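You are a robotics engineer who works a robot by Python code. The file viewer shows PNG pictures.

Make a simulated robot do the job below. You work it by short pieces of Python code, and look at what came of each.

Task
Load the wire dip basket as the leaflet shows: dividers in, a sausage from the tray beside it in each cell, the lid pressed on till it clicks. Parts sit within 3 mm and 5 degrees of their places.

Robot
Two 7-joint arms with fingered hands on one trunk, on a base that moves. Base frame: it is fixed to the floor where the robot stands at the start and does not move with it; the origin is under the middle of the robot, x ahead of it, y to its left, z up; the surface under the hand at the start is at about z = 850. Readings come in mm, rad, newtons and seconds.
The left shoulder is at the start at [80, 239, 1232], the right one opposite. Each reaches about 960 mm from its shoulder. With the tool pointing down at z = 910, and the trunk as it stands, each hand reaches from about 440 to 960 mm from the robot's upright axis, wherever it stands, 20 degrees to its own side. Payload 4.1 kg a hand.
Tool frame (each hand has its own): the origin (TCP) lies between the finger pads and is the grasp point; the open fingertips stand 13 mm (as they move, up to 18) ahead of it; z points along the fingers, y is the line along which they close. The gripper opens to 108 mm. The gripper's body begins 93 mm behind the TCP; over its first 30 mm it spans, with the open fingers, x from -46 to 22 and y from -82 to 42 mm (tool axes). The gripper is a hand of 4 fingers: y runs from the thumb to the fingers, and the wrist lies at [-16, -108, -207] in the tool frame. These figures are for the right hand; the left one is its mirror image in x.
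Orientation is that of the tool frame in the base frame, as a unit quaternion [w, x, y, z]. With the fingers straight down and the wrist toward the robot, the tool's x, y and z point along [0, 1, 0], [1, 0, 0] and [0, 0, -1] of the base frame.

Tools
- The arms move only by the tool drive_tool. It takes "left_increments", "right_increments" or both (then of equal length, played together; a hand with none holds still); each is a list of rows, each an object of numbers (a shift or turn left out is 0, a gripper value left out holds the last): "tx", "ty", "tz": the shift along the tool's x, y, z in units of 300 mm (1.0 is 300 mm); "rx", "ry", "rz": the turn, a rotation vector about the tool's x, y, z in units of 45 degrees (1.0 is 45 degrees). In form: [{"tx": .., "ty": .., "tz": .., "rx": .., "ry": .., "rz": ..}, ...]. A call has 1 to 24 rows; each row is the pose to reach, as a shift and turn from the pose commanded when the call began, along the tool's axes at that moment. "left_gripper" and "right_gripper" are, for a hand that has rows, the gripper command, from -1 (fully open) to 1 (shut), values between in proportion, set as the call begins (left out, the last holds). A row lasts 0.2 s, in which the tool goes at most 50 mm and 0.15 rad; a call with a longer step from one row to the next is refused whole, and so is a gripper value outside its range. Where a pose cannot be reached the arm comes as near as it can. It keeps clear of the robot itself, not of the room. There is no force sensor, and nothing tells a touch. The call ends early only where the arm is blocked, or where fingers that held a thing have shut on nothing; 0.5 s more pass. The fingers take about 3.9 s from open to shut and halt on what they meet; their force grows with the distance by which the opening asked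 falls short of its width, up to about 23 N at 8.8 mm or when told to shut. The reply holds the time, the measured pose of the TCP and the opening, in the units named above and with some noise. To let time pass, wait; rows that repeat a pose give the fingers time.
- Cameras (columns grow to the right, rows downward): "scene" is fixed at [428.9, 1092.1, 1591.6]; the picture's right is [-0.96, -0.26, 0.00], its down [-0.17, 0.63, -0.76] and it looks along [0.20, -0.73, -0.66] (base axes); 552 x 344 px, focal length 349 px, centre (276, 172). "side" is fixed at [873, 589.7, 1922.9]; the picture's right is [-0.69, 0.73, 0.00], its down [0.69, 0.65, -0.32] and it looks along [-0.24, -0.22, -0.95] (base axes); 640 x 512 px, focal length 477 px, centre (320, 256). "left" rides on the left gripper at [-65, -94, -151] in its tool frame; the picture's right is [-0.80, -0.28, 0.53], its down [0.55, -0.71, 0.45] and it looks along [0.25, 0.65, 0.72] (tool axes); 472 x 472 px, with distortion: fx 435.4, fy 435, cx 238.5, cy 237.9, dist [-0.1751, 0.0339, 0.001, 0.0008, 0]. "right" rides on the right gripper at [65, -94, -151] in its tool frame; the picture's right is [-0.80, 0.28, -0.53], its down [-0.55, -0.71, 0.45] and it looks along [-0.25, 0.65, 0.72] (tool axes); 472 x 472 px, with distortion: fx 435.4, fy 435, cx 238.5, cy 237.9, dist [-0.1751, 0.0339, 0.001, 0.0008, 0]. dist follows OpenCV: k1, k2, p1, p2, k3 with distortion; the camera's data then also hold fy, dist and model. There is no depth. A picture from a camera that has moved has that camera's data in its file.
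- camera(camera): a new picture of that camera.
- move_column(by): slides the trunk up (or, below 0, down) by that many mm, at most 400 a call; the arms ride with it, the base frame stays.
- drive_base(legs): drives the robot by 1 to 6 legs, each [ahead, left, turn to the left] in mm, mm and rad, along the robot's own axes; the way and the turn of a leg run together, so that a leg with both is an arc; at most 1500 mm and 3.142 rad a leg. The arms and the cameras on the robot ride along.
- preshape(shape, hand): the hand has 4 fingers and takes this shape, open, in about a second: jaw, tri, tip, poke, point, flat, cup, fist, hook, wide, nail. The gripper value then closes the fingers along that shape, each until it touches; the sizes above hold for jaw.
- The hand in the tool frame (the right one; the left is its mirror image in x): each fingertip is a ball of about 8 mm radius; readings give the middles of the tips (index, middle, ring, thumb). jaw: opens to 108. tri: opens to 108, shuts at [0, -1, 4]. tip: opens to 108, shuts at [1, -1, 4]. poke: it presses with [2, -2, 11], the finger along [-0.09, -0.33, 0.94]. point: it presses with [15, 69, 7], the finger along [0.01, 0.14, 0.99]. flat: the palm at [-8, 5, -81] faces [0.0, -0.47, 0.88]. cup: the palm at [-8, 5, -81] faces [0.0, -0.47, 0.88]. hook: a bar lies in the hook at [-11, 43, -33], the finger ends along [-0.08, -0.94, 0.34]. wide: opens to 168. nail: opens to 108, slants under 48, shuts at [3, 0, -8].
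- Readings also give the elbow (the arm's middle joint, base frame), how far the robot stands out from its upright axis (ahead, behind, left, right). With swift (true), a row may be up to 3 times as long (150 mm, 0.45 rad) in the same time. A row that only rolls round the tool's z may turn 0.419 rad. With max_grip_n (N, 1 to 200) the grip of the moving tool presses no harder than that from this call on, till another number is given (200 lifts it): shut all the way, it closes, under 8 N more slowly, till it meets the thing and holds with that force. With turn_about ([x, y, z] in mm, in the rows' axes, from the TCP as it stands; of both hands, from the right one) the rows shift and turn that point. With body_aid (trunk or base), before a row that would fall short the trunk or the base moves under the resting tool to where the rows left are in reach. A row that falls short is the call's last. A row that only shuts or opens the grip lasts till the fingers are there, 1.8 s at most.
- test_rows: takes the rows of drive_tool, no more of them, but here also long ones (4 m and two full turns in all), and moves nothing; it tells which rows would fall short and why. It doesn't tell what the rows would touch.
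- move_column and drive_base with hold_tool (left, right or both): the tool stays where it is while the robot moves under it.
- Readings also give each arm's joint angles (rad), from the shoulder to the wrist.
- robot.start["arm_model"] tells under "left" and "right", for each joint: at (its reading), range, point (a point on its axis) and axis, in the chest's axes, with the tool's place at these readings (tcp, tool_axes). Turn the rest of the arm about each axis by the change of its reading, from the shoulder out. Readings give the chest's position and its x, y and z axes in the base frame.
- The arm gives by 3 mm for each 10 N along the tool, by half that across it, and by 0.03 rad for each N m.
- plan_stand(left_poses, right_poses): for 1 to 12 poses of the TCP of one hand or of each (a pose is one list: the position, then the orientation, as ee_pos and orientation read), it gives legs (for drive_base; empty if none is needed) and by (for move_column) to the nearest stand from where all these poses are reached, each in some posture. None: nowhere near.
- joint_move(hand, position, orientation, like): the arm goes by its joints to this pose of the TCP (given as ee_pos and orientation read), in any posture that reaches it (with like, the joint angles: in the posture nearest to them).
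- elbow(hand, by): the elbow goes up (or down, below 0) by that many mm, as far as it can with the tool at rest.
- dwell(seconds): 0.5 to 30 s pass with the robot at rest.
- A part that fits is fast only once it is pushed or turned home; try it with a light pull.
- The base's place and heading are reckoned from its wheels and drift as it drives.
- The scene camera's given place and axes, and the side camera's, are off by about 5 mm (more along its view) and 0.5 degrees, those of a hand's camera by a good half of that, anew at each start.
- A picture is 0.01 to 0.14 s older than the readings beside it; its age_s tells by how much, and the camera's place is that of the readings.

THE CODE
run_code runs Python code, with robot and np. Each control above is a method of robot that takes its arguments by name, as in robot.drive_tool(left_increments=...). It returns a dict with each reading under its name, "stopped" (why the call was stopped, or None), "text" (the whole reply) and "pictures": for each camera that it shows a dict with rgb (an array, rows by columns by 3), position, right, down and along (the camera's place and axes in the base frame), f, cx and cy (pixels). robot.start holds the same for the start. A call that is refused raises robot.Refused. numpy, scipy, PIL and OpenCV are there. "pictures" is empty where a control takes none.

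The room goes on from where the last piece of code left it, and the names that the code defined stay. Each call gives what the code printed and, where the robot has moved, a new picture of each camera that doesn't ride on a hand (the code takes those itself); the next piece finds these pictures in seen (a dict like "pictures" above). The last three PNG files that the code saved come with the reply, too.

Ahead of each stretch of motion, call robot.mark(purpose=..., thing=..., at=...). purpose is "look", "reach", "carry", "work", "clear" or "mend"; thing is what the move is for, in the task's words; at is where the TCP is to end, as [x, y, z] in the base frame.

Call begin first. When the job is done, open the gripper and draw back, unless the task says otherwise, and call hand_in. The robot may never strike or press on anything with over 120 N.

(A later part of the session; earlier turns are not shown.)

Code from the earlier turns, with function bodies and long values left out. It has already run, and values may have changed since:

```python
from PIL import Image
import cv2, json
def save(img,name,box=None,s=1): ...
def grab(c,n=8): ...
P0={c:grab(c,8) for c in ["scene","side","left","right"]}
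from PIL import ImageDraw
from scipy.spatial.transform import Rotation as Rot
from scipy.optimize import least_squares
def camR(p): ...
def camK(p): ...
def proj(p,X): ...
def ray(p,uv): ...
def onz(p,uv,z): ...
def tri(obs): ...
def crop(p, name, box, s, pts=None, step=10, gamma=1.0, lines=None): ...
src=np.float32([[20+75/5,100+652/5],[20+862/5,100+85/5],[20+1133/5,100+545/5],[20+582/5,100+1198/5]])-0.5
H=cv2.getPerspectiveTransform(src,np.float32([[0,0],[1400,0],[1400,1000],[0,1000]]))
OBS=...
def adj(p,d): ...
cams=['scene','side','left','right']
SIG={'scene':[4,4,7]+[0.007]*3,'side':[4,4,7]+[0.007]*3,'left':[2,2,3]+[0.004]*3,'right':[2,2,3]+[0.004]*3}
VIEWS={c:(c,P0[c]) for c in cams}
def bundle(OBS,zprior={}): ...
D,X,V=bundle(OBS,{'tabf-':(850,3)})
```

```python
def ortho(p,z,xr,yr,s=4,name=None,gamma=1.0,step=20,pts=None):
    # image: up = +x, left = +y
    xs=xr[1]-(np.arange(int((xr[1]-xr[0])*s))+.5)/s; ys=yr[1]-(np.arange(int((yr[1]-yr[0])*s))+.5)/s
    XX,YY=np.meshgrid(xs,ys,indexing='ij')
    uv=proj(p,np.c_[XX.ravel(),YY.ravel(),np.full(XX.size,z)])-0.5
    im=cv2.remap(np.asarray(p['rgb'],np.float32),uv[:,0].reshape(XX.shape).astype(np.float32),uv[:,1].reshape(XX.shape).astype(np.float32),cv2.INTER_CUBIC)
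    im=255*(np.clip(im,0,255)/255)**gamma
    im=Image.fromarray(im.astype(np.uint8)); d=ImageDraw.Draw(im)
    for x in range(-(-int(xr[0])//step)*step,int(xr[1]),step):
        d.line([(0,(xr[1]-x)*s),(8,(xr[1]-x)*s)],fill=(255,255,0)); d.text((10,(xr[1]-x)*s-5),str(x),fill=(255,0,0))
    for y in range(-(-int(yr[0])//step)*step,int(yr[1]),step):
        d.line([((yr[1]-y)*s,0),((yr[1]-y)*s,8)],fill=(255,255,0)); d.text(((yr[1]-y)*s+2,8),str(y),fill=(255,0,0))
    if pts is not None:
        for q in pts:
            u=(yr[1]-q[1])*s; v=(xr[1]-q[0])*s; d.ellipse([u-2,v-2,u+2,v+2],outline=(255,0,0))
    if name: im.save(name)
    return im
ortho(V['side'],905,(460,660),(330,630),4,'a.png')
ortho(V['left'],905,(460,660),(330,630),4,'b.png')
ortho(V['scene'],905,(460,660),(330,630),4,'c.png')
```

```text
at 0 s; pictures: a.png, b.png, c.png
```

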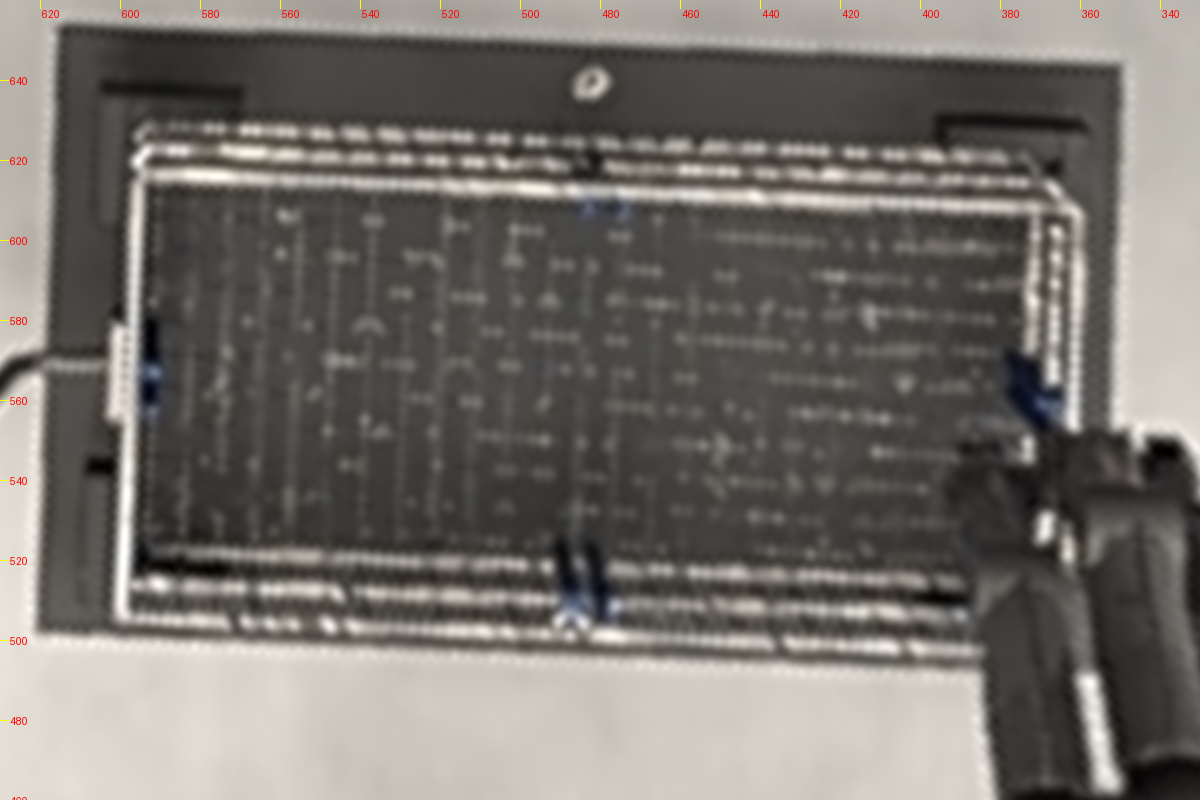

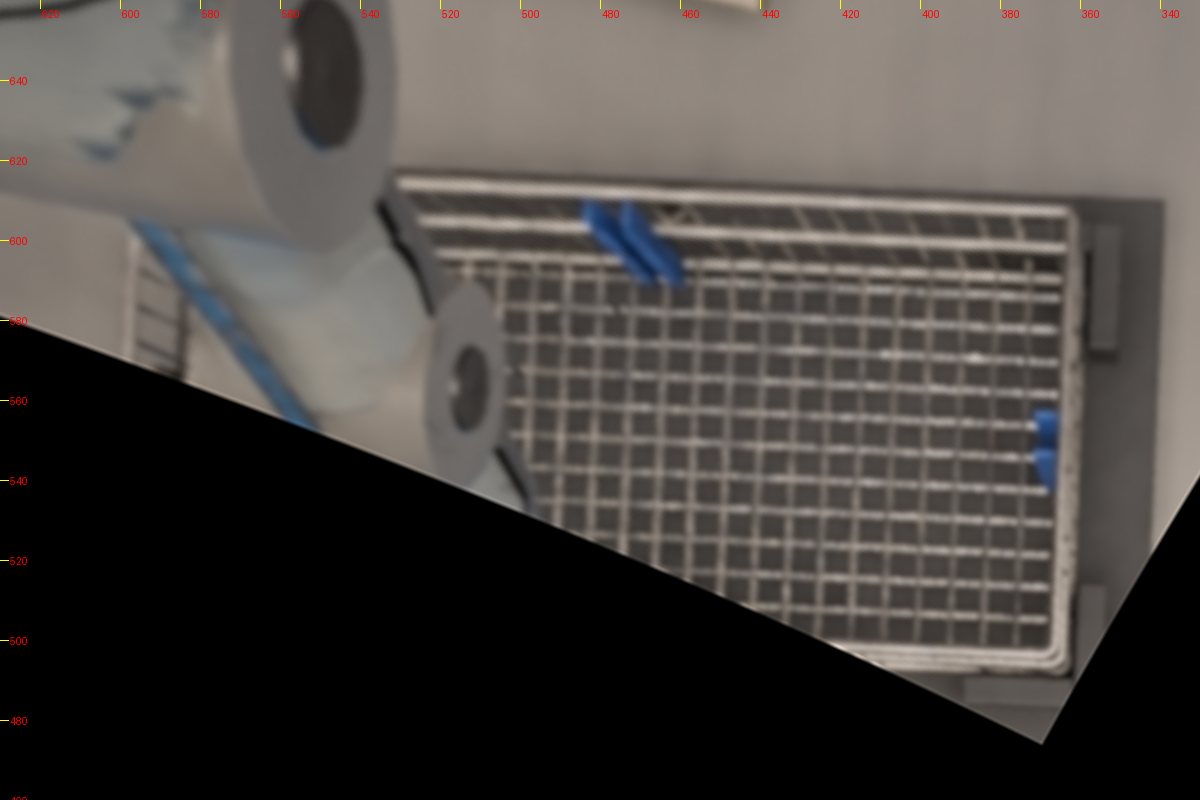

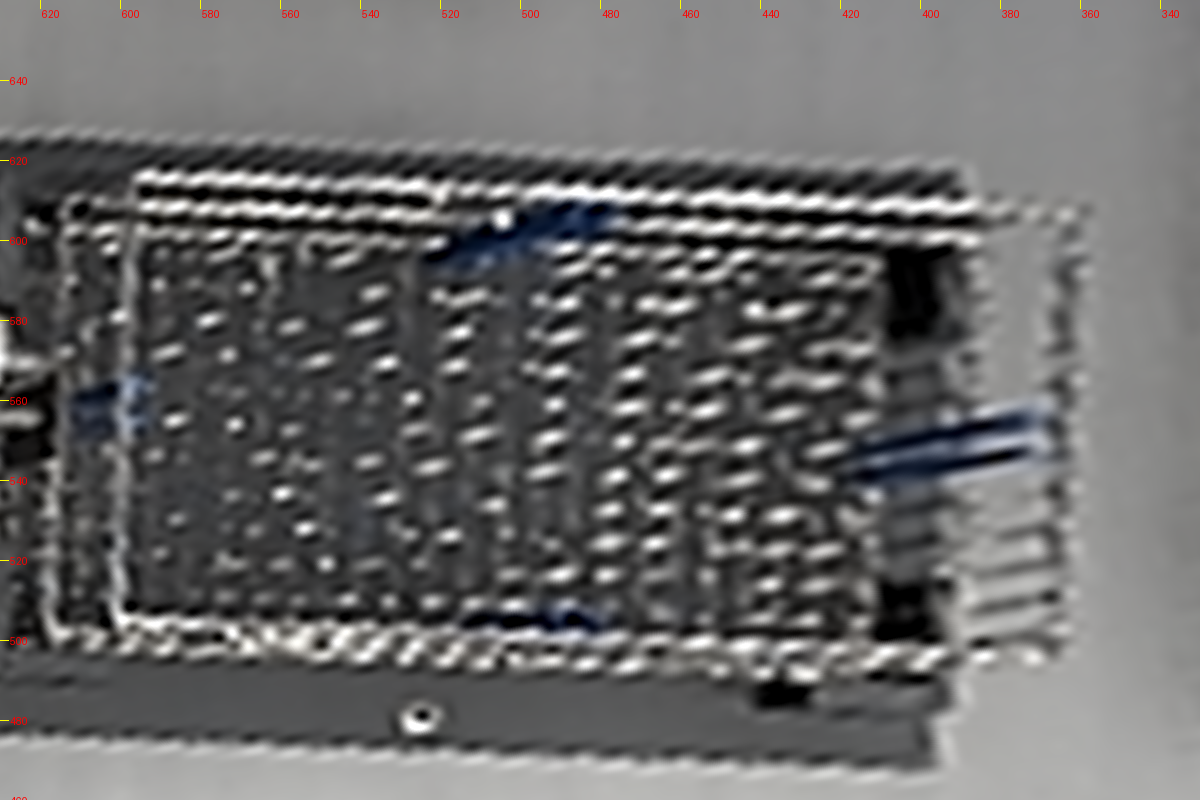

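```python
ortho(V['side'],868,(460,710),(-20,270),4,'a.png')
ims=[ortho(V[c],895,(720,850),(-20,250),4) for c in ['side','right','left']]
im=Image.new('RGB',(ims[0].width,ims[0].height*3))
for i,q in enumerate(ims): im.paste(q,(0,i*q.height))
im.save('b.png')
ims=[ortho(V[c],859,(850,1000),(10,290),3) for c in ['side','right','left']]
def stack(ims,name,h=False):
    if h:
        im=Image.new('RGB',(sum(q.width for q in ims),max(q.height for q in ims)));o=0
        for q in ims: im.paste(q,(o,0));o+=q.width
    else:
        im=Image.new('RGB',(max(q.width for q in ims),sum(q.height for q in ims)));o=0
        for q in ims: im.paste(q,(0,o));o+=q.height
    im.save(name)
stack(ims,'c.png')
R0=np.array([[0,1,0],[1,0,0],[0,0,-1.]]).T
def Rz(deg): return Rot.from_euler('z',deg,degrees=True).as_matrix()
def Rt(yaw,rx=0,ry=0): return Rz(yaw)@R0@Rot.from_rotvec(np.radians([rx,ry,0])).as_matrix()
def quat(R):
    q=Rot.from_matrix(R).as_quat(); return [q[3],q[0],q[1],q[2]]
def q2R(q): return Rot.from_quat([q[1],q[2],q[3],q[0]]).as_matrix()
def pose(p,R): return [float(x) for x in list(p)+quat(R)]
for n,p,R in [('lid',(924,149,885),Rt(2)),('long',(820,129,886),Rt(-2)),('short in',(556,481,890),Rt(-92)),('short in2',(556,481,890),Rt(88)),('s',(520,200,875),Rt(0))]:
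    print(n,robot.plan_stand(left_poses=[pose(p,R)])['text'])
print(robot.camera(camera='left').keys())
```

```text
lid legs: [[75.0, 0.0, 0.0], [0.0, 0.0, -0.524]]
by: 0.0
long legs: [[75.0, 0.0, 0.0]]
by: 0.0
short in legs: [[75.0, 0.0, 0.0]]
by: 0.0
short in2 legs: []
by: 0.0
s legs: []
by: 0.0
dict_keys(['stopped', 'text', 'taken', 'pictures'])
at 0 s; pictures: scene, side, a.png, b.png, c.png
```

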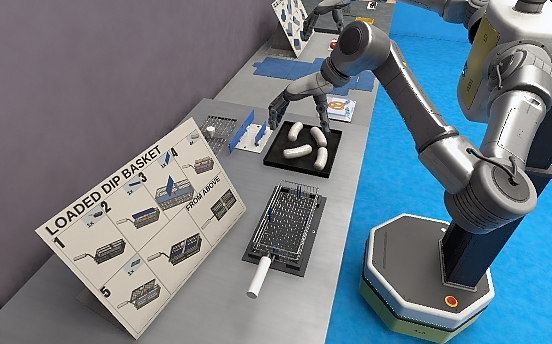

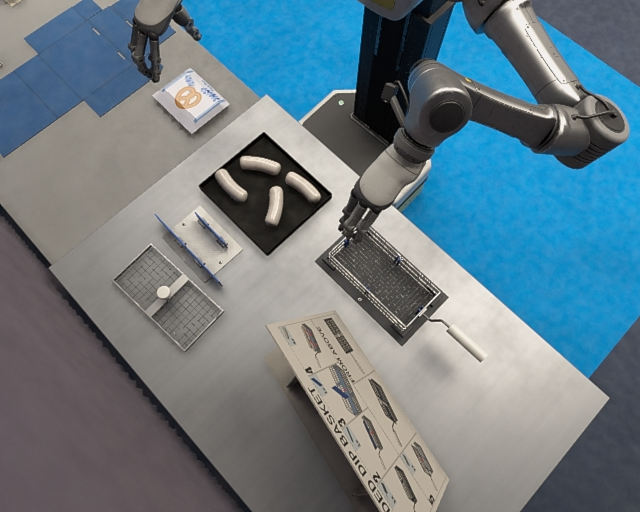

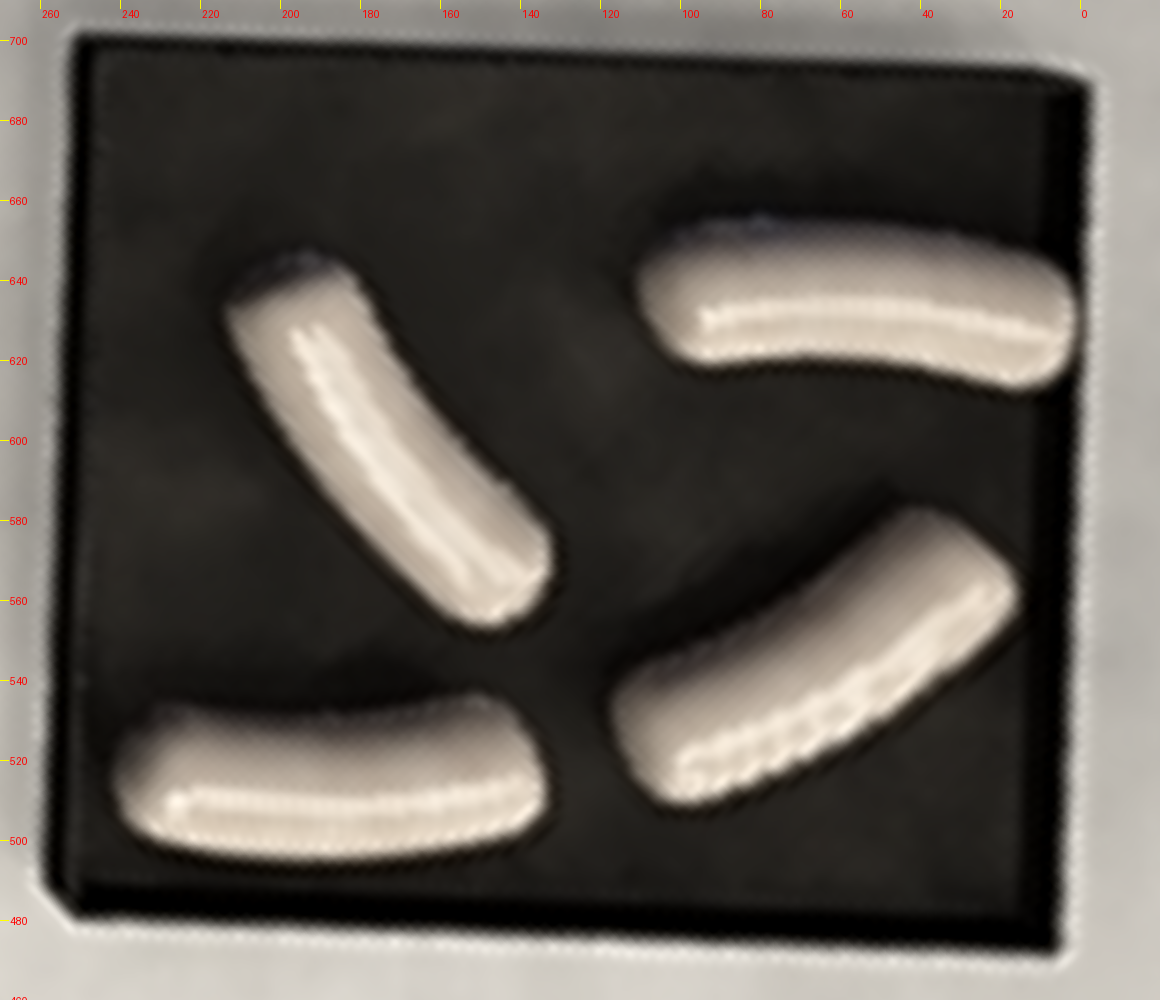

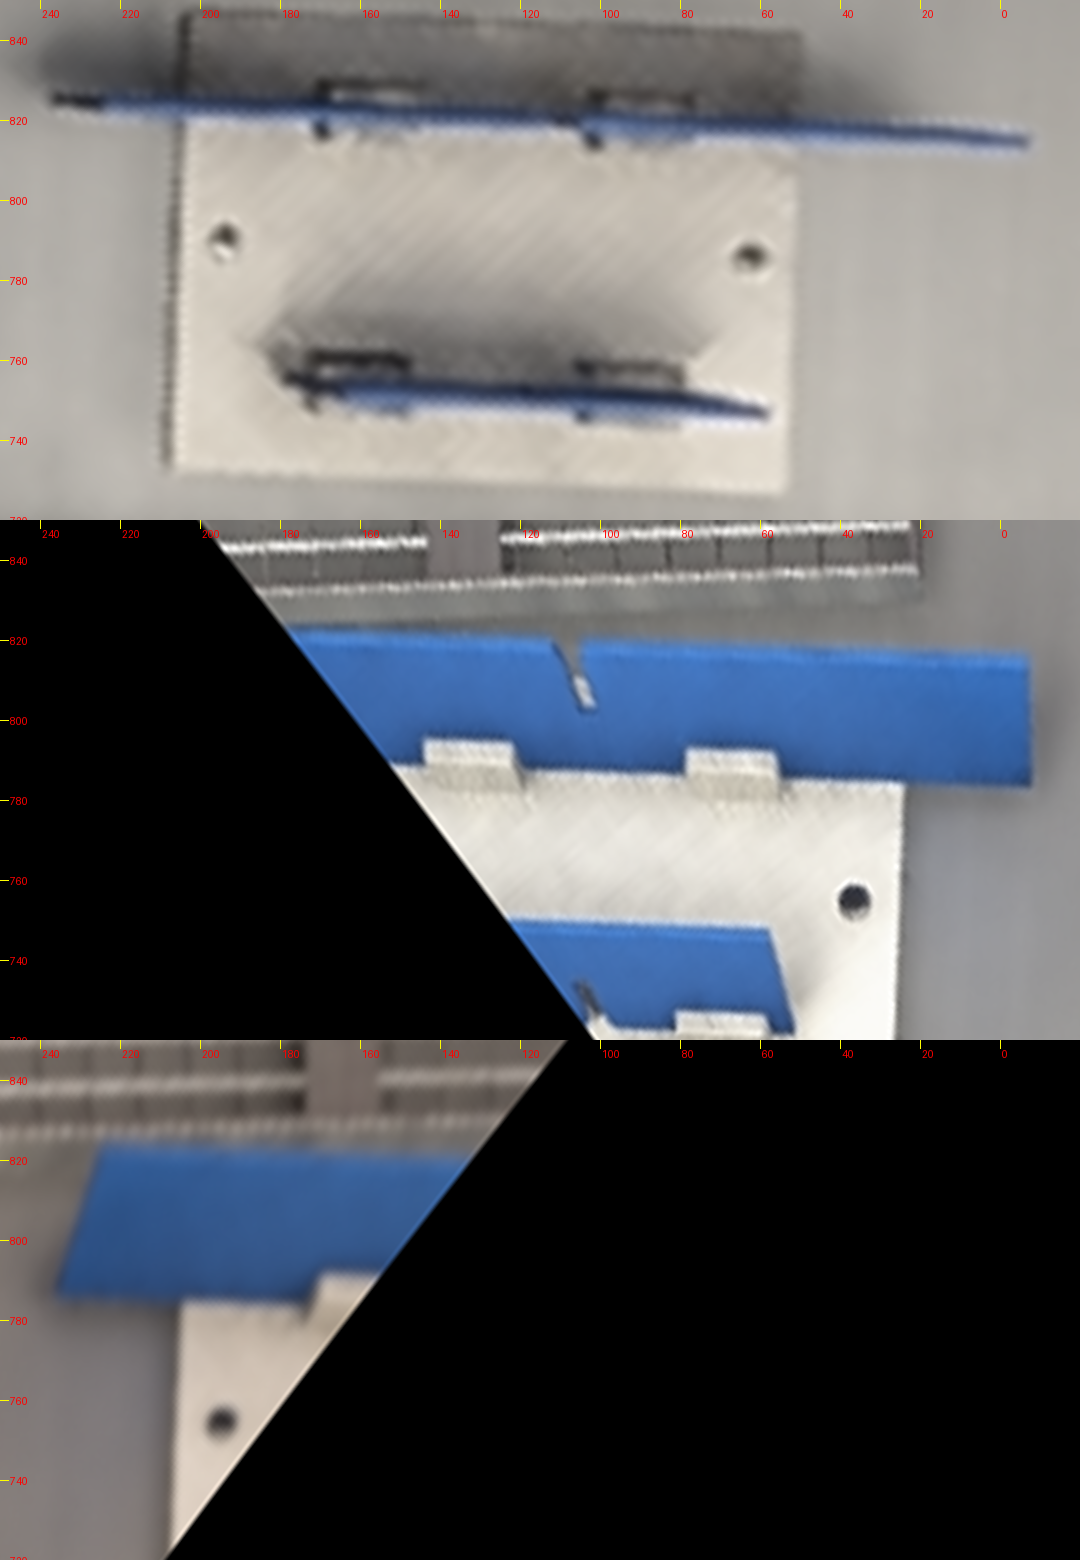

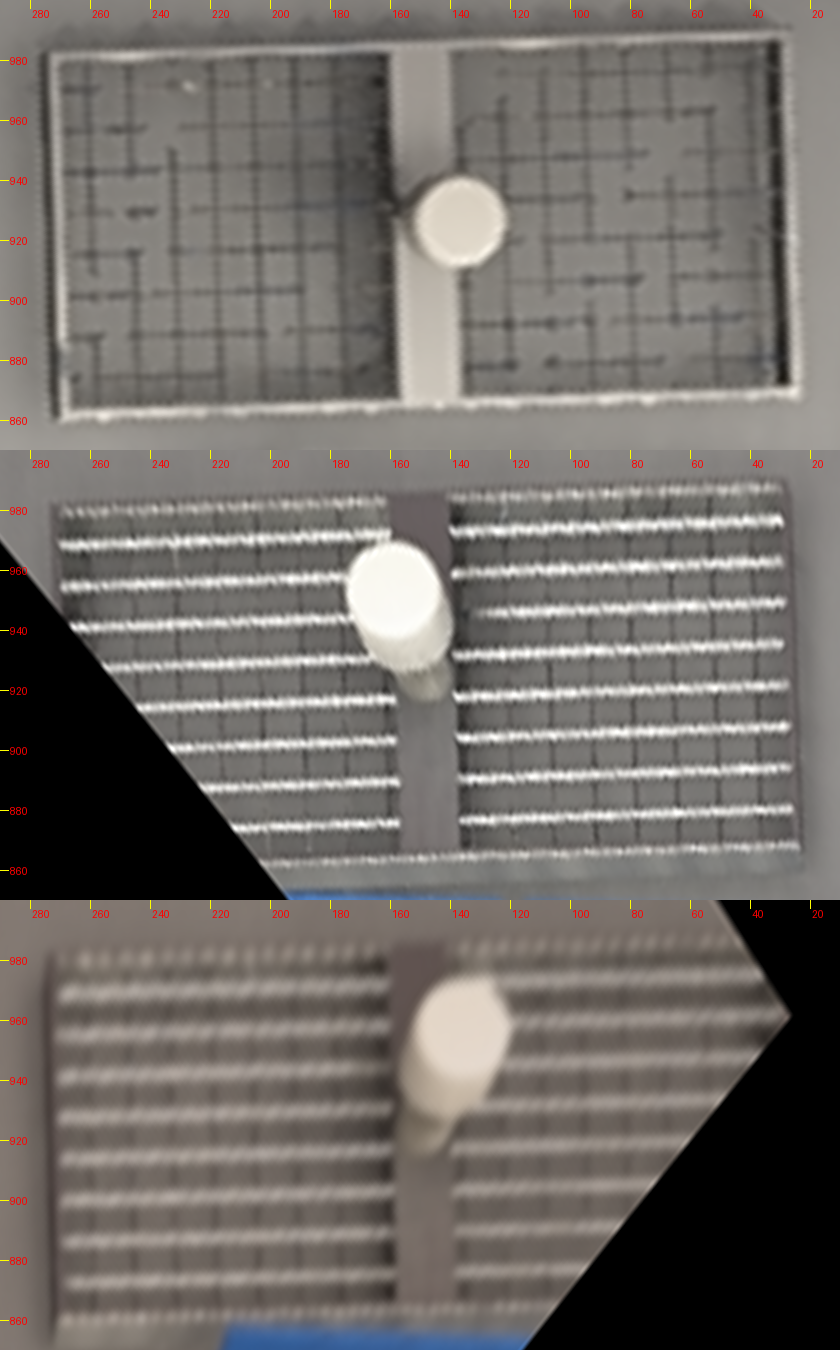

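```python
S=robot.start
CMD={'left':(np.array(S['left_ee_pos'],float),q2R(S['left_orientation'])),'right':(np.array(S['right_ee_pos'],float),q2R(S['right_orientation']))}
def rows_of(poses,hand='left'):
    p0,Rc=CMD[hand]; rows=[]
    for p,R in poses:
        t=Rc.T@(np.asarray(p,float)-p0)/300; w=Rot.from_matrix(Rc.T@R).as_rotvec()/(np.pi/4)
        rows.append(dict(zip(['tx','ty','tz','rx','ry','rz'],[float(x) for x in np.r_[t,w]])))
    return rows
for n,p,R in [('lid',(924,149,885),Rt(2)),('long',(820,129,886),Rt(-2)),('short in',(556,481,890),Rt(-92)),('short in2',(556,481,890),Rt(88)),('s',(520,200,875),Rt(0))]:
    print(n,robot.test_rows(left_increments=rows_of([(p,R)]))['text'])
AM=S['arm_model']['left']
lo,hi=np.array(AM['range']).T
def fk(q,AM=AM):
    R=np.eye(3);t=np.zeros(3);pts=[]
    for i in range(7):
        a=np.array(AM['axis'][i]);a/=np.linalg.norm(a);c=np.array(AM['point'][i])
        pts.append(R@c+t)
        Ri=Rot.from_rotvec(a*(q[i]-AM['at'][i])).as_matrix()
        t=t+R@(c-Ri@c);R=R@Ri
    return R@np.array(AM['tcp'])+t,R@np.array(AM['tool_axes']).T,np.array(pts)
CH=np.array(S['chest position']);CA=np.array(S['chest axes']).T
def ik(p,R,q0,base=(0,0,0,0)):
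    Rb=Rz(base[3])@CA; ch=Rz(base[3])@CH+np.array(base[:3])
    pl=Rb.T@(np.array(p)-ch);Rl=Rb.T@R
    def res(q):
        a,b,_=fk(q)
        return np.r_[(a-pl),300*Rot.from_matrix(b.T@Rl).as_rotvec(),1.0*((q-(lo+hi)/2)/((hi-lo)/2))**3]
    s=least_squares(res,np.clip(q0,lo+.011,hi-.011),bounds=(lo+.01,hi-.01))
    return s.x,np.linalg.norm(s.fun[:6]),Rb@fk(s.x)[2][3]+ch
q0=np.array(S['left_joint angles'])
T=[('lid',(924,149,885),Rt(2)),('long',(820,129,886),Rt(-2)),('bask',(556,481,890),Rt(-2)),('short in',(556,481,890),Rt(-92)),('short in2',(556,481,890),Rt(88)),('s1',(514,188,875),Rt(0)),('s2',(597,176,875),Rt(-50)),('s3',(541,66,875),Rt(28)),('s4',(637,56,875),Rt(-5))]
for base in [(0,0,0,0),(75,0,0,0),(75,0,-80,0),(75,0,0,-15)]:
    print(base)
    for n,p,R in T:
        q,e,el=ik(p,R,q0,base); print('  ',n,q,round(e,1),'margin',round(min((q-lo).min(),(hi-q).min()),2),el)
```

```text
lid left hand would fall short: row 1 (row 1: the arm is stretched; short by 21.0 mm and 0.0 rad; the last pose is in reach with the trunk moved by -100.0 mm; with body_aid the robot looks for a place from which the rows are in reach)
left fingertips at the last pose, as now bent (base frame): [[985.0, 141.0, 883.0], [984.0, 160.0, 883.0], [984.0, 178.0, 887.0], [862.0, 153.0, 884.0]]
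long every row is in reach
left fingertips at the last pose, as now bent (base frame): [[880.0, 117.0, 883.0], [881.0, 136.0, 883.0], [882.0, 154.0, 887.0], [759.0, 138.0, 885.0]]
short in every row is in reach
left fingertips at the last pose, as now bent (base frame): [[545.0, 420.0, 887.0], [564.0, 419.0, 887.0], [582.0, 418.0, 891.0], [565.0, 541.0, 890.0]]
short in2 every row is in reach
left fingertips at the last pose, as now bent (base frame): [[567.0, 541.0, 888.0], [548.0, 542.0, 888.0], [530.0, 544.0, 892.0], [547.0, 420.0, 889.0]]
s every row is in reach
left fingertips at the last pose, as now bent (base frame): [[580.0, 191.0, 872.0], [580.0, 210.0, 872.0], [582.0, 228.0, 876.0], [458.0, 207.0, 874.0]]
(0, 0, 0, 0)
   lid [ 1.41  0.22 -1.77  0.37  1.57 -0.65  0.66] 13.4 margin 0.33 [ 464.95  196.89 1165.1 ]
   long [ 1.12  0.56 -1.18  1.25  0.72 -1.04  1.03] 0.0 margin 0.96 [ 434.84  347.51 1114.72]
   bask [ 0.29  1.51 -0.75  2.03  0.75 -0.7   0.94] 0.0 margin 0.48 [ 143.26  616.75 1199.61]
   short in [ 0.64  1.28 -0.66  1.45  2.04 -1.4  -1.45] 0.0 margin 0.61 [ 239.05  582.58 1163.09]
   short in2 [ 1.09  1.33 -1.53  2.01  0.98 -1.62  2.57] 0.0 margin 0.38 [ 287.74  565.49 1235.01]
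   s1 [ 0.74  1.03 -1.28  2.36  0.31 -1.43  1.56] 0.0 margin 0.15 [ 296.78  525.82 1093.96]
   s2 [ 0.77  1.02 -1.03  2.04  0.98 -0.88  0.3 ] 0.0 margin 0.48 [ 308.69  521.79 1104.5 ]
   s3 [ 1.34  0.64 -1.75  2.17  0.72 -1.69  2.44] 0.0 margin 0.32 [ 451.99  354.09 1188.47]
   s4 [ 1.08  0.7  -1.4   1.92  0.51 -1.31  1.52] 0.0 margin 0.59 [ 413.15  399.95 1114.32]
(75, 0, 0, 0)
   lid [ 1.14  0.5  -1.15  1.08  0.73 -1.01  0.98] 0.0 margin 0.9 [ 516.37  325.97 1115.54]
   long [ 1.08  0.71 -1.27  1.61  0.64 -1.13  1.25] 0.0 margin 0.87 [ 488.05  405.01 1120.88]
   bask [ 0.19  1.74 -0.9   2.18  0.42 -0.5   1.32] 0.0 margin 0.34 [ 182.89  620.11 1273.66]
   short in [ 0.34  1.39 -0.44  1.71  2.04 -1.33 -1.4 ] 0.0 margin 0.67 [ 241.02  608.4  1169.97]
   short in2 [ 0.92  1.45 -1.43  2.24  0.91 -1.68  2.66] 0.0 margin 0.28 [ 310.81  591.8  1234.82]
   s1 [-0.    0.12 -0.45  2.45 -0.18 -1.81  0.39] 0.0 margin 0.07 [173.28 273.94 848.23]
   s2 [ 0.71  1.14 -1.11  2.26  0.8  -0.85  0.5 ] 0.0 margin 0.25 [ 349.93  551.59 1120.11]
   s3 [ 1.37  0.6  -1.85  2.36  0.73 -1.79  2.65] 0.0 margin 0.15 [ 531.94  339.48 1191.42]
   s4 [ 1.05  0.74 -1.47  2.14  0.42 -1.44  1.66] 0.0 margin 0.37 [ 477.54  416.66 1110.31]
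(75, 0, -80, 0)
   lid [ 1.28  0.6  -1.23  1.2   0.88 -1.08  1.03] 0.0 margin 0.93 [ 527.2   346.84 1096.42]
   long [ 1.26  0.81 -1.34  1.71  0.8  -1.16  1.3 ] 0.0 margin 0.81 [ 500.79  417.11 1115.31]
   bask [-0.36  1.67 -0.02  2.28  0.89 -0.74  0.91] 0.0 margin 0.24 [ 139.66  622.47 1182.61]
   short in [ 0.38  1.5  -0.37  1.76  2.15 -1.4  -1.33] 0.0 margin 0.61 [ 235.96  614.32 1134.73]
   short in2 [ 1.23  1.57 -1.59  2.33  1.08 -1.69  2.63] 0.0 margin 0.19 [ 301.43  590.24 1222.49]
   s1 [ 0.21 -0.39 -0.14  2.49 -0.49 -2.   -0.22] 4.7 margin 0.01 [239.81  86.15 809.96]
   s2 [ 0.77  1.19 -0.96  2.36  0.99 -0.99  0.49] 0.0 margin 0.15 [ 355.32  558.37 1072.01]
   s3 [ 1.67  0.65 -1.87  2.48  0.97 -1.68  2.74] 0.0 margin 0.03 [ 535.85  323.35 1229.01]
   s4 [ 1.32  0.83 -1.55  2.26  0.63 -1.42  1.77] 0.0 margin 0.25 [ 502.07  418.36 1130.89]
(75, 0, 0, -15)
   lid [ 0.96  0.93 -1.12  1.43  0.72 -1.05  1.19] 0.0 margin 0.96 [ 550.    373.62 1131.02]
   long [ 0.88  1.08 -1.18  1.85  0.6  -1.15  1.4 ] 0.0 margin 0.66 [ 520.37  427.04 1141.33]
   bask [ 0.92  2.08 -2.02  2.01 -0.82 -0.2   2.63] 0.0 margin 0.37 [ 266.73  564.93 1369.23]
   short in [-0.46  1.34  0.35  1.78  2.01 -1.4  -1.43] 0.0 margin 0.61 [ 238.18  590.29 1159.17]
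   short in2 [-0.14  1.69 -0.5   2.33  0.87 -1.6   2.68] 0.0 margin 0.18 [ 315.78  580.2  1258.41]
   s1 [-0.04 -0.39  0.12  2.5  -0.39 -1.72 -0.22] 20.1 margin 0.01 [184.72  71.83 873.45]
   s2 [ 0.81  1.57 -1.56  2.35  0.32 -0.49  1.07] 0.0 margin 0.16 [ 415.12  538.11 1248.47]
   s3 [ 1.05  0.86 -1.67  2.5   0.61 -2.    2.64] 8.1 margin 0.01 [ 563.99  340.89 1128.52]
   s4 [ 0.81  1.02 -1.33  2.33  0.34 -1.51  1.73] 0.0 margin 0.18 [ 512.04  420.17 1106.45]
at 0 s; pictures: scene, side
```

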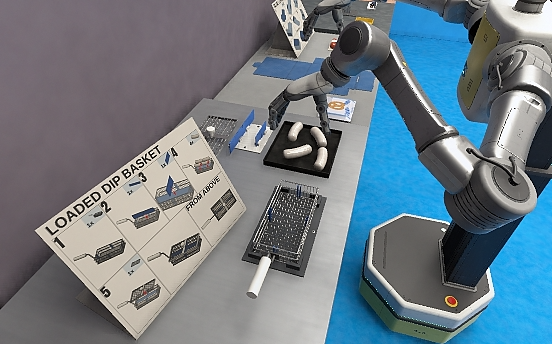

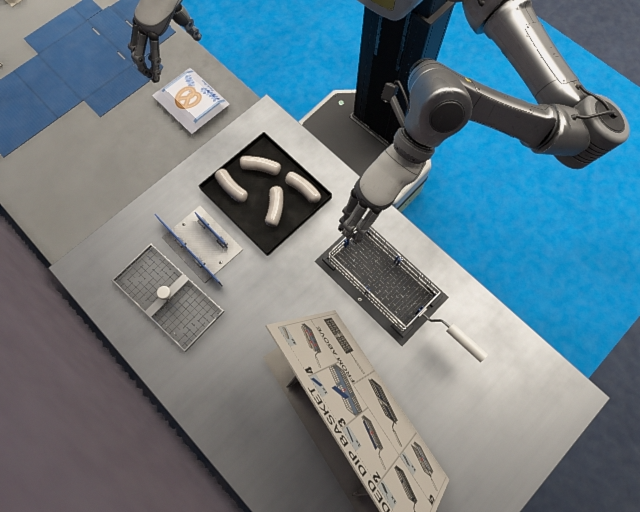

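```python
from scipy.spatial.transform import Slerp
LAST={}
def gv(w): return float(np.clip(1-2*w/108,-1,1))
def path(vias,Rend=None,step=42,rstep=0.12,rad=40,rwin=(0,1),ease=True,start=None):
    p0,Rc=start or CMD['left']
    if Rend is None: Rend=Rc
    W=[np.array(p0,float)]+[np.array(v,float) for v in vias]
    pts=[W[0]]
    for i in range(1,len(W)-1):
        a,b,c=W[i-1],W[i],W[i+1]
        la,lc=np.linalg.norm(a-b),np.linalg.norm(c-b)
        r=rad[i-1] if isinstance(rad,(list,tuple)) else rad
        ra,rc=r if isinstance(r,tuple) else (r,r)
        A=b+(a-b)/la*min(ra,la*(0.95 if i==1 else .5));C=b+(c-b)/lc*min(rc,lc*(0.95 if i==len(W)-2 else .5))
        for t in np.linspace(0,1,20): pts.append((1-t)**2*A+2*t*(1-t)*b+t*t*C)
    pts.append(W[-1]);pts=np.array(pts)
    s=np.r_[0,np.cumsum(np.linalg.norm(np.diff(pts,axis=0),axis=1))];L=max(s[-1],1e-6)
    w=Rot.from_matrix(Rc.T@Rend).as_rotvec()
    def at(u):
        p=np.array([np.interp(u*L,s,pts[:,k]) for k in range(3)])
        v=np.clip((u-rwin[0])/(rwin[1]-rwin[0]),0,1)
        if rwin!=(0,1): v=0.5*v+0.5*(3*v*v-2*v**3)
        return p,Rc@Rot.from_rotvec(w*v).as_matrix()
    for n in range(1,60):
        t=np.arange(n+1)/n
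        u=0.45*t+0.55*(3*t*t-2*t**3) if ease else t
        ps=[at(x) for x in u]
        if all(np.linalg.norm(b[0]-a[0])<=step and np.linalg.norm(Rot.from_matrix(a[1].T@b[1]).as_rotvec())<=rstep for a,b in zip(ps,ps[1:])): break
    return ps[1:]
def show(r):
    p=np.array(r['left_ee_pos']);R=q2R(r['left_orientation'])
    print('t',r['time'],'stopped',r['stopped'],'pos',p,'err',p-CMD['left'][0],'rot err deg(base)',np.degrees(Rot.from_matrix(R@CMD['left'][1].T).as_rotvec()),'w',r['left_grip_width'])
    print(' tips',r['left_fingertips'],'q',r['left_joint angles'],'elbow',r['left_elbow'],'chest',r['chest position'],r['robot x, y, heading'])
def drive(poses,w=None,**kw):
    global LAST
    assert len(poses)<=24,len(poses)
    if w is not None: kw['left_gripper']=gv(w)
    r=robot.drive_tool(left_increments=rows_of(poses),**kw)
    CMD['left']=(np.array(poses[-1][0],float),poses[-1][1])
    LAST=r; show(r)
    if r['stopped'] or 'short' in r['text']: print(r['text'])
    return r
def test(poses):
    t=robot.test_rows(left_increments=rows_of(poses))['text'].split('\n')[0]; print(len(poses),t); return t.startswith('every')
def mark(pu,th,at): robot.mark(purpose=pu,thing=th,at=[float(round(x,1)) for x in at])
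YAW=-2.25
Lc=np.array([818.7,108.5,0]); ex=Rz(YAW)[:,0]; ey=Rz(YAW)[:,1]; ez=np.array([0,0,1.])
g=Lc+ey*20+ex*0.7
mark('reach','long divider',g+ez*886)
r=robot.preshape(shape='tri',hand='left'); print(r['text'])
ps=path([g+ez*985,g+ez*925],Rt(YAW),rad=[(90,45)])
if test(ps): r=drive(ps,36); print(r['text'])
P1={c:grab(c,6) for c in cams}
crop(P1['left'],'a.png',(0,0,472,472),2.4,step=20)
crop(P1['right'],'b.png',(0,0,200,260),4)
crop(P1['side'],'c.png',(100,150,300,330),5)
```

```text
time: 0.9
left_ee_pos: [548.0, 404.8, 1131.6]
left_orientation: [0.001, 0.707, 0.708, -0.001]
left_grip_width: 105.1
left_shape: tri
left_fingertips: [[-10.0, 61.7, 3.7], [9.4, 61.5, 4.0], [27.2, -8.7, -56.8], [7.8, -61.5, 1.9]]
left_joint angles: [0.463, 1.37, -0.072, 2.29, 1.199, -1.534, 0.845]
left_elbow: [193.5, 602.5, 1185.2]
right_ee_pos: [577.0, -79.3, 1160.6]
right_orientation: [0.0, 0.708, 0.707, -0.002]
right_grip_width: 107.8
right_shape: jaw
right_fingertips: [[8.7, 61.5, 3.8], [-10.1, 62.5, 4.2], [-28.3, 62.0, 0.6], [-7.3, -61.4, 1.1]]
right_joint angles: [1.393, 0.82, -0.757, 1.913, -2.065, 1.82, -1.97]
right_elbow: [435.9, -409.1, 1257.9]
trunk travel left (down, up): [-737.0, 203.0]
robot x, y, heading: [-0.9, -2.3, 0.003]
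stands out: [660.0, 289.0, 685.0, 485.0]
chest position: [4.7, 2.2, 1229.6]
chest axes: [[1.0, 0.0, -0.0037], [0.0, 1.0, -0.0012], [0.0037, 0.0012, 1.0]]
14 every row is in reach
t 4.9 stopped None pos [818.8 128.8 925.7] err [-1.38  0.34  0.7 ] rot err deg(base) [-0.08 -0.08  0.14] w 36.9
 tips [[-9.2, 25.0, 3.9], [9.8, 25.6, 4.4], [26.6, -7.9, -59.0], [2.5, -26.0, 3.5]] q [1.026, 0.482, -0.857, 1.3, 0.585, -1.244, 0.85] elbow [423.9, 331.9, 1083.0] chest [5.9, 0.4, 1230.0] [-0.9, -2.3, 0.003]
time: 4.9
left_ee_pos: [818.8, 128.8, 925.7]
left_orientation: [0.001, 0.72, 0.694, 0.0]
left_grip_width: 36.9
left_shape: tri
left_fingertips: [[-9.2, 25.0, 3.9], [9.8, 25.6, 4.4], [26.6, -7.9, -59.0], [2.5, -26.0, 3.5]]
left_joint angles: [1.026, 0.482, -0.857, 1.3, 0.585, -1.244, 0.85]
left_elbow: [423.9, 331.9, 1083.0]
right_ee_pos: [578.9, -79.5, 1159.0]
right_orientation: [0.0, 0.708, 0.707, -0.001]
right_grip_width: 107.8
right_shape: jaw
right_fingertips: [[8.7, 61.5, 3.8], [-10.1, 62.5, 4.2], [-28.3, 62.0, 0.6], [-7.3, -61.4, 1.1]]
right_joint angles: [1.395, 0.82, -0.756, 1.916, -2.063, 1.822, -1.967]
right_elbow: [432.8, -411.0, 1261.6]
left joints allow a turn about the tool's z of: [1.222, -1.222]
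trunk travel left (down, up): [-737.0, 203.0]
robot x, y, heading: [-0.9, -2.3, 0.003]
stands out: [886.0, 289.0, 417.0, 486.0]
chest position: [5.9, 0.4, 1230.0]
chest axes: [[1.0, 0.0, -0.005], [0.0, 1.0, 0.0001], [0.005, -0.0001, 1.0]]
at 5 s; pictures: scene, side, a.png, b.png, c.png
```

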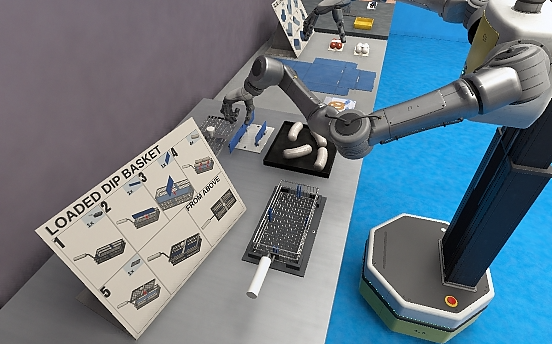

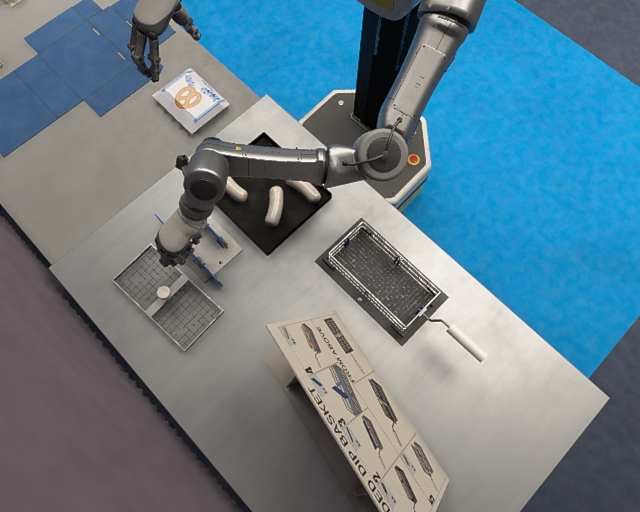

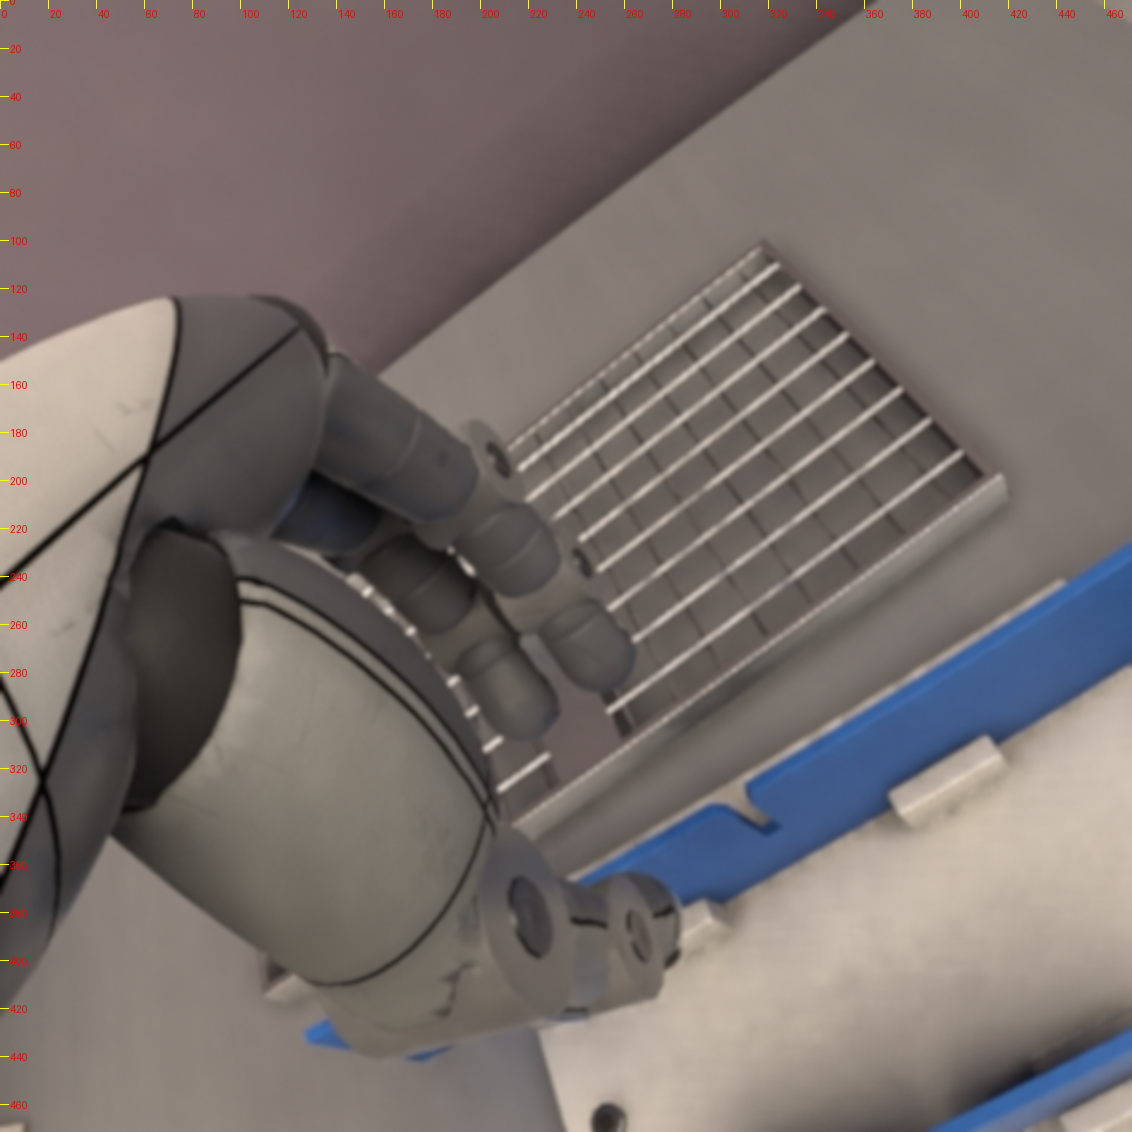

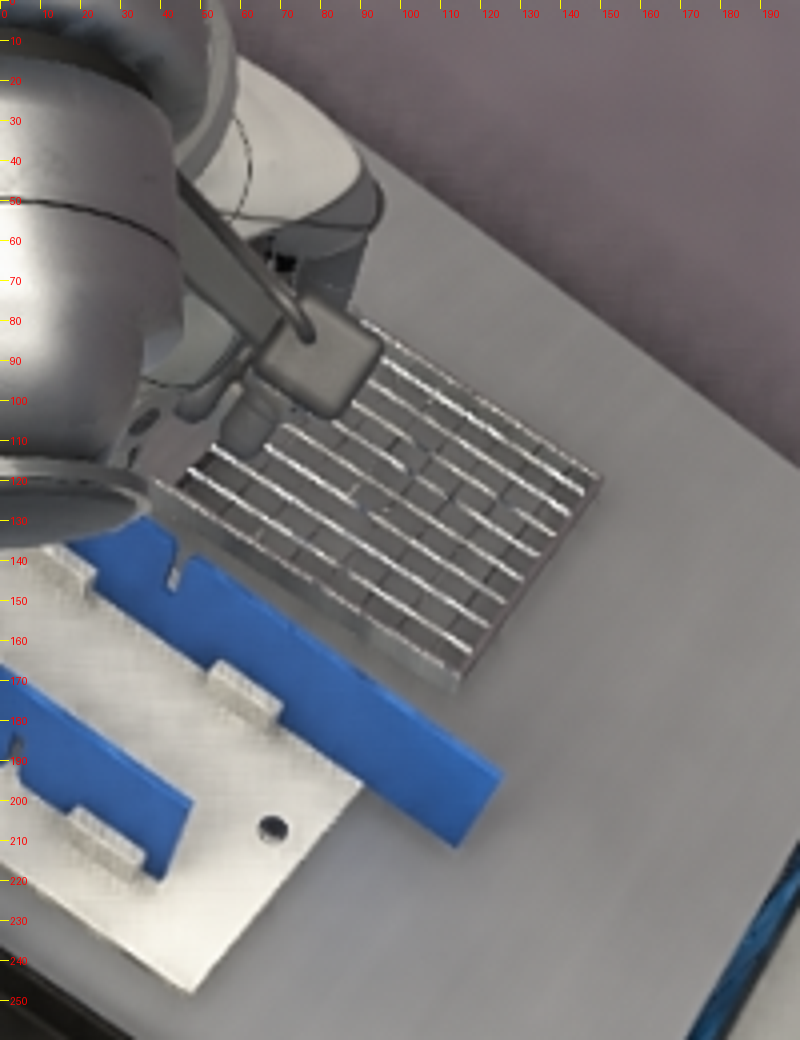

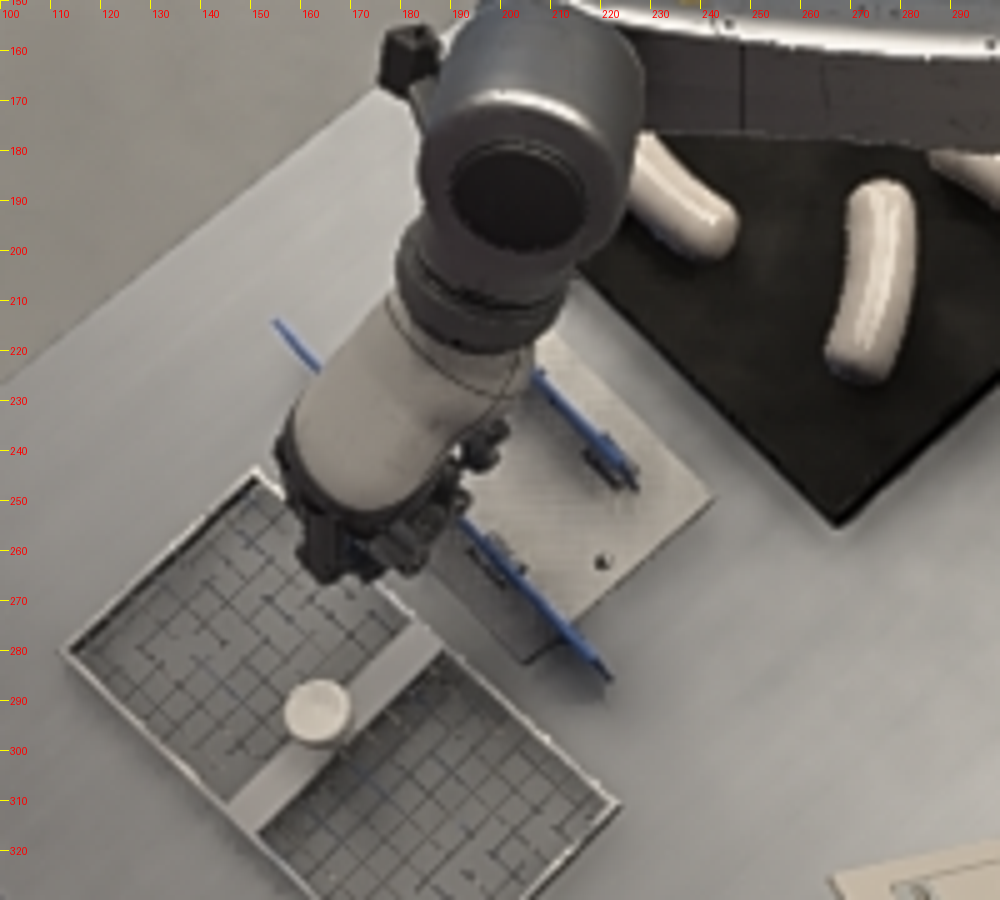

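```python
pl=adj(P1['left'],D['left'])
def tips_world(r):
    return np.array(r['left_fingertips'])@q2R(r['left_orientation']).T+np.array(r['left_ee_pos'])
pts=np.r_[np.array(list(X.values())),tips_world(LAST),[Lc+ez*895]]
crop(pl,'a.png',(280,80,472,280),5,pts=pts)
crop(pl,'b.png',(110,230,350,472),5,pts=pts,gamma=0.8)
ortho(adj(P1['side'],D['side']),905,(460,660),(330,630),4,'c.png')
R1=LAST
print(q2R(R1['left_orientation']).T@(P1['left']['position']-R1['left_ee_pos']), camR(P1['left'])@q2R(R1['left_orientation']))
for i in range(3): print(robot.camera(camera='left')['pictures']['left']['position'])
```

```text
[ -66.57  -92.6  -151.84] [[-0.8  -0.29  0.53]
 [ 0.55 -0.71  0.45]
 [ 0.25  0.65  0.72]]
[ 723.6   65.9 1077.5]
[ 723.6   65.9 1077.5]
[ 723.6   65.9 1077.5]
at 5 s; pictures: a.png, b.png, c.png
```

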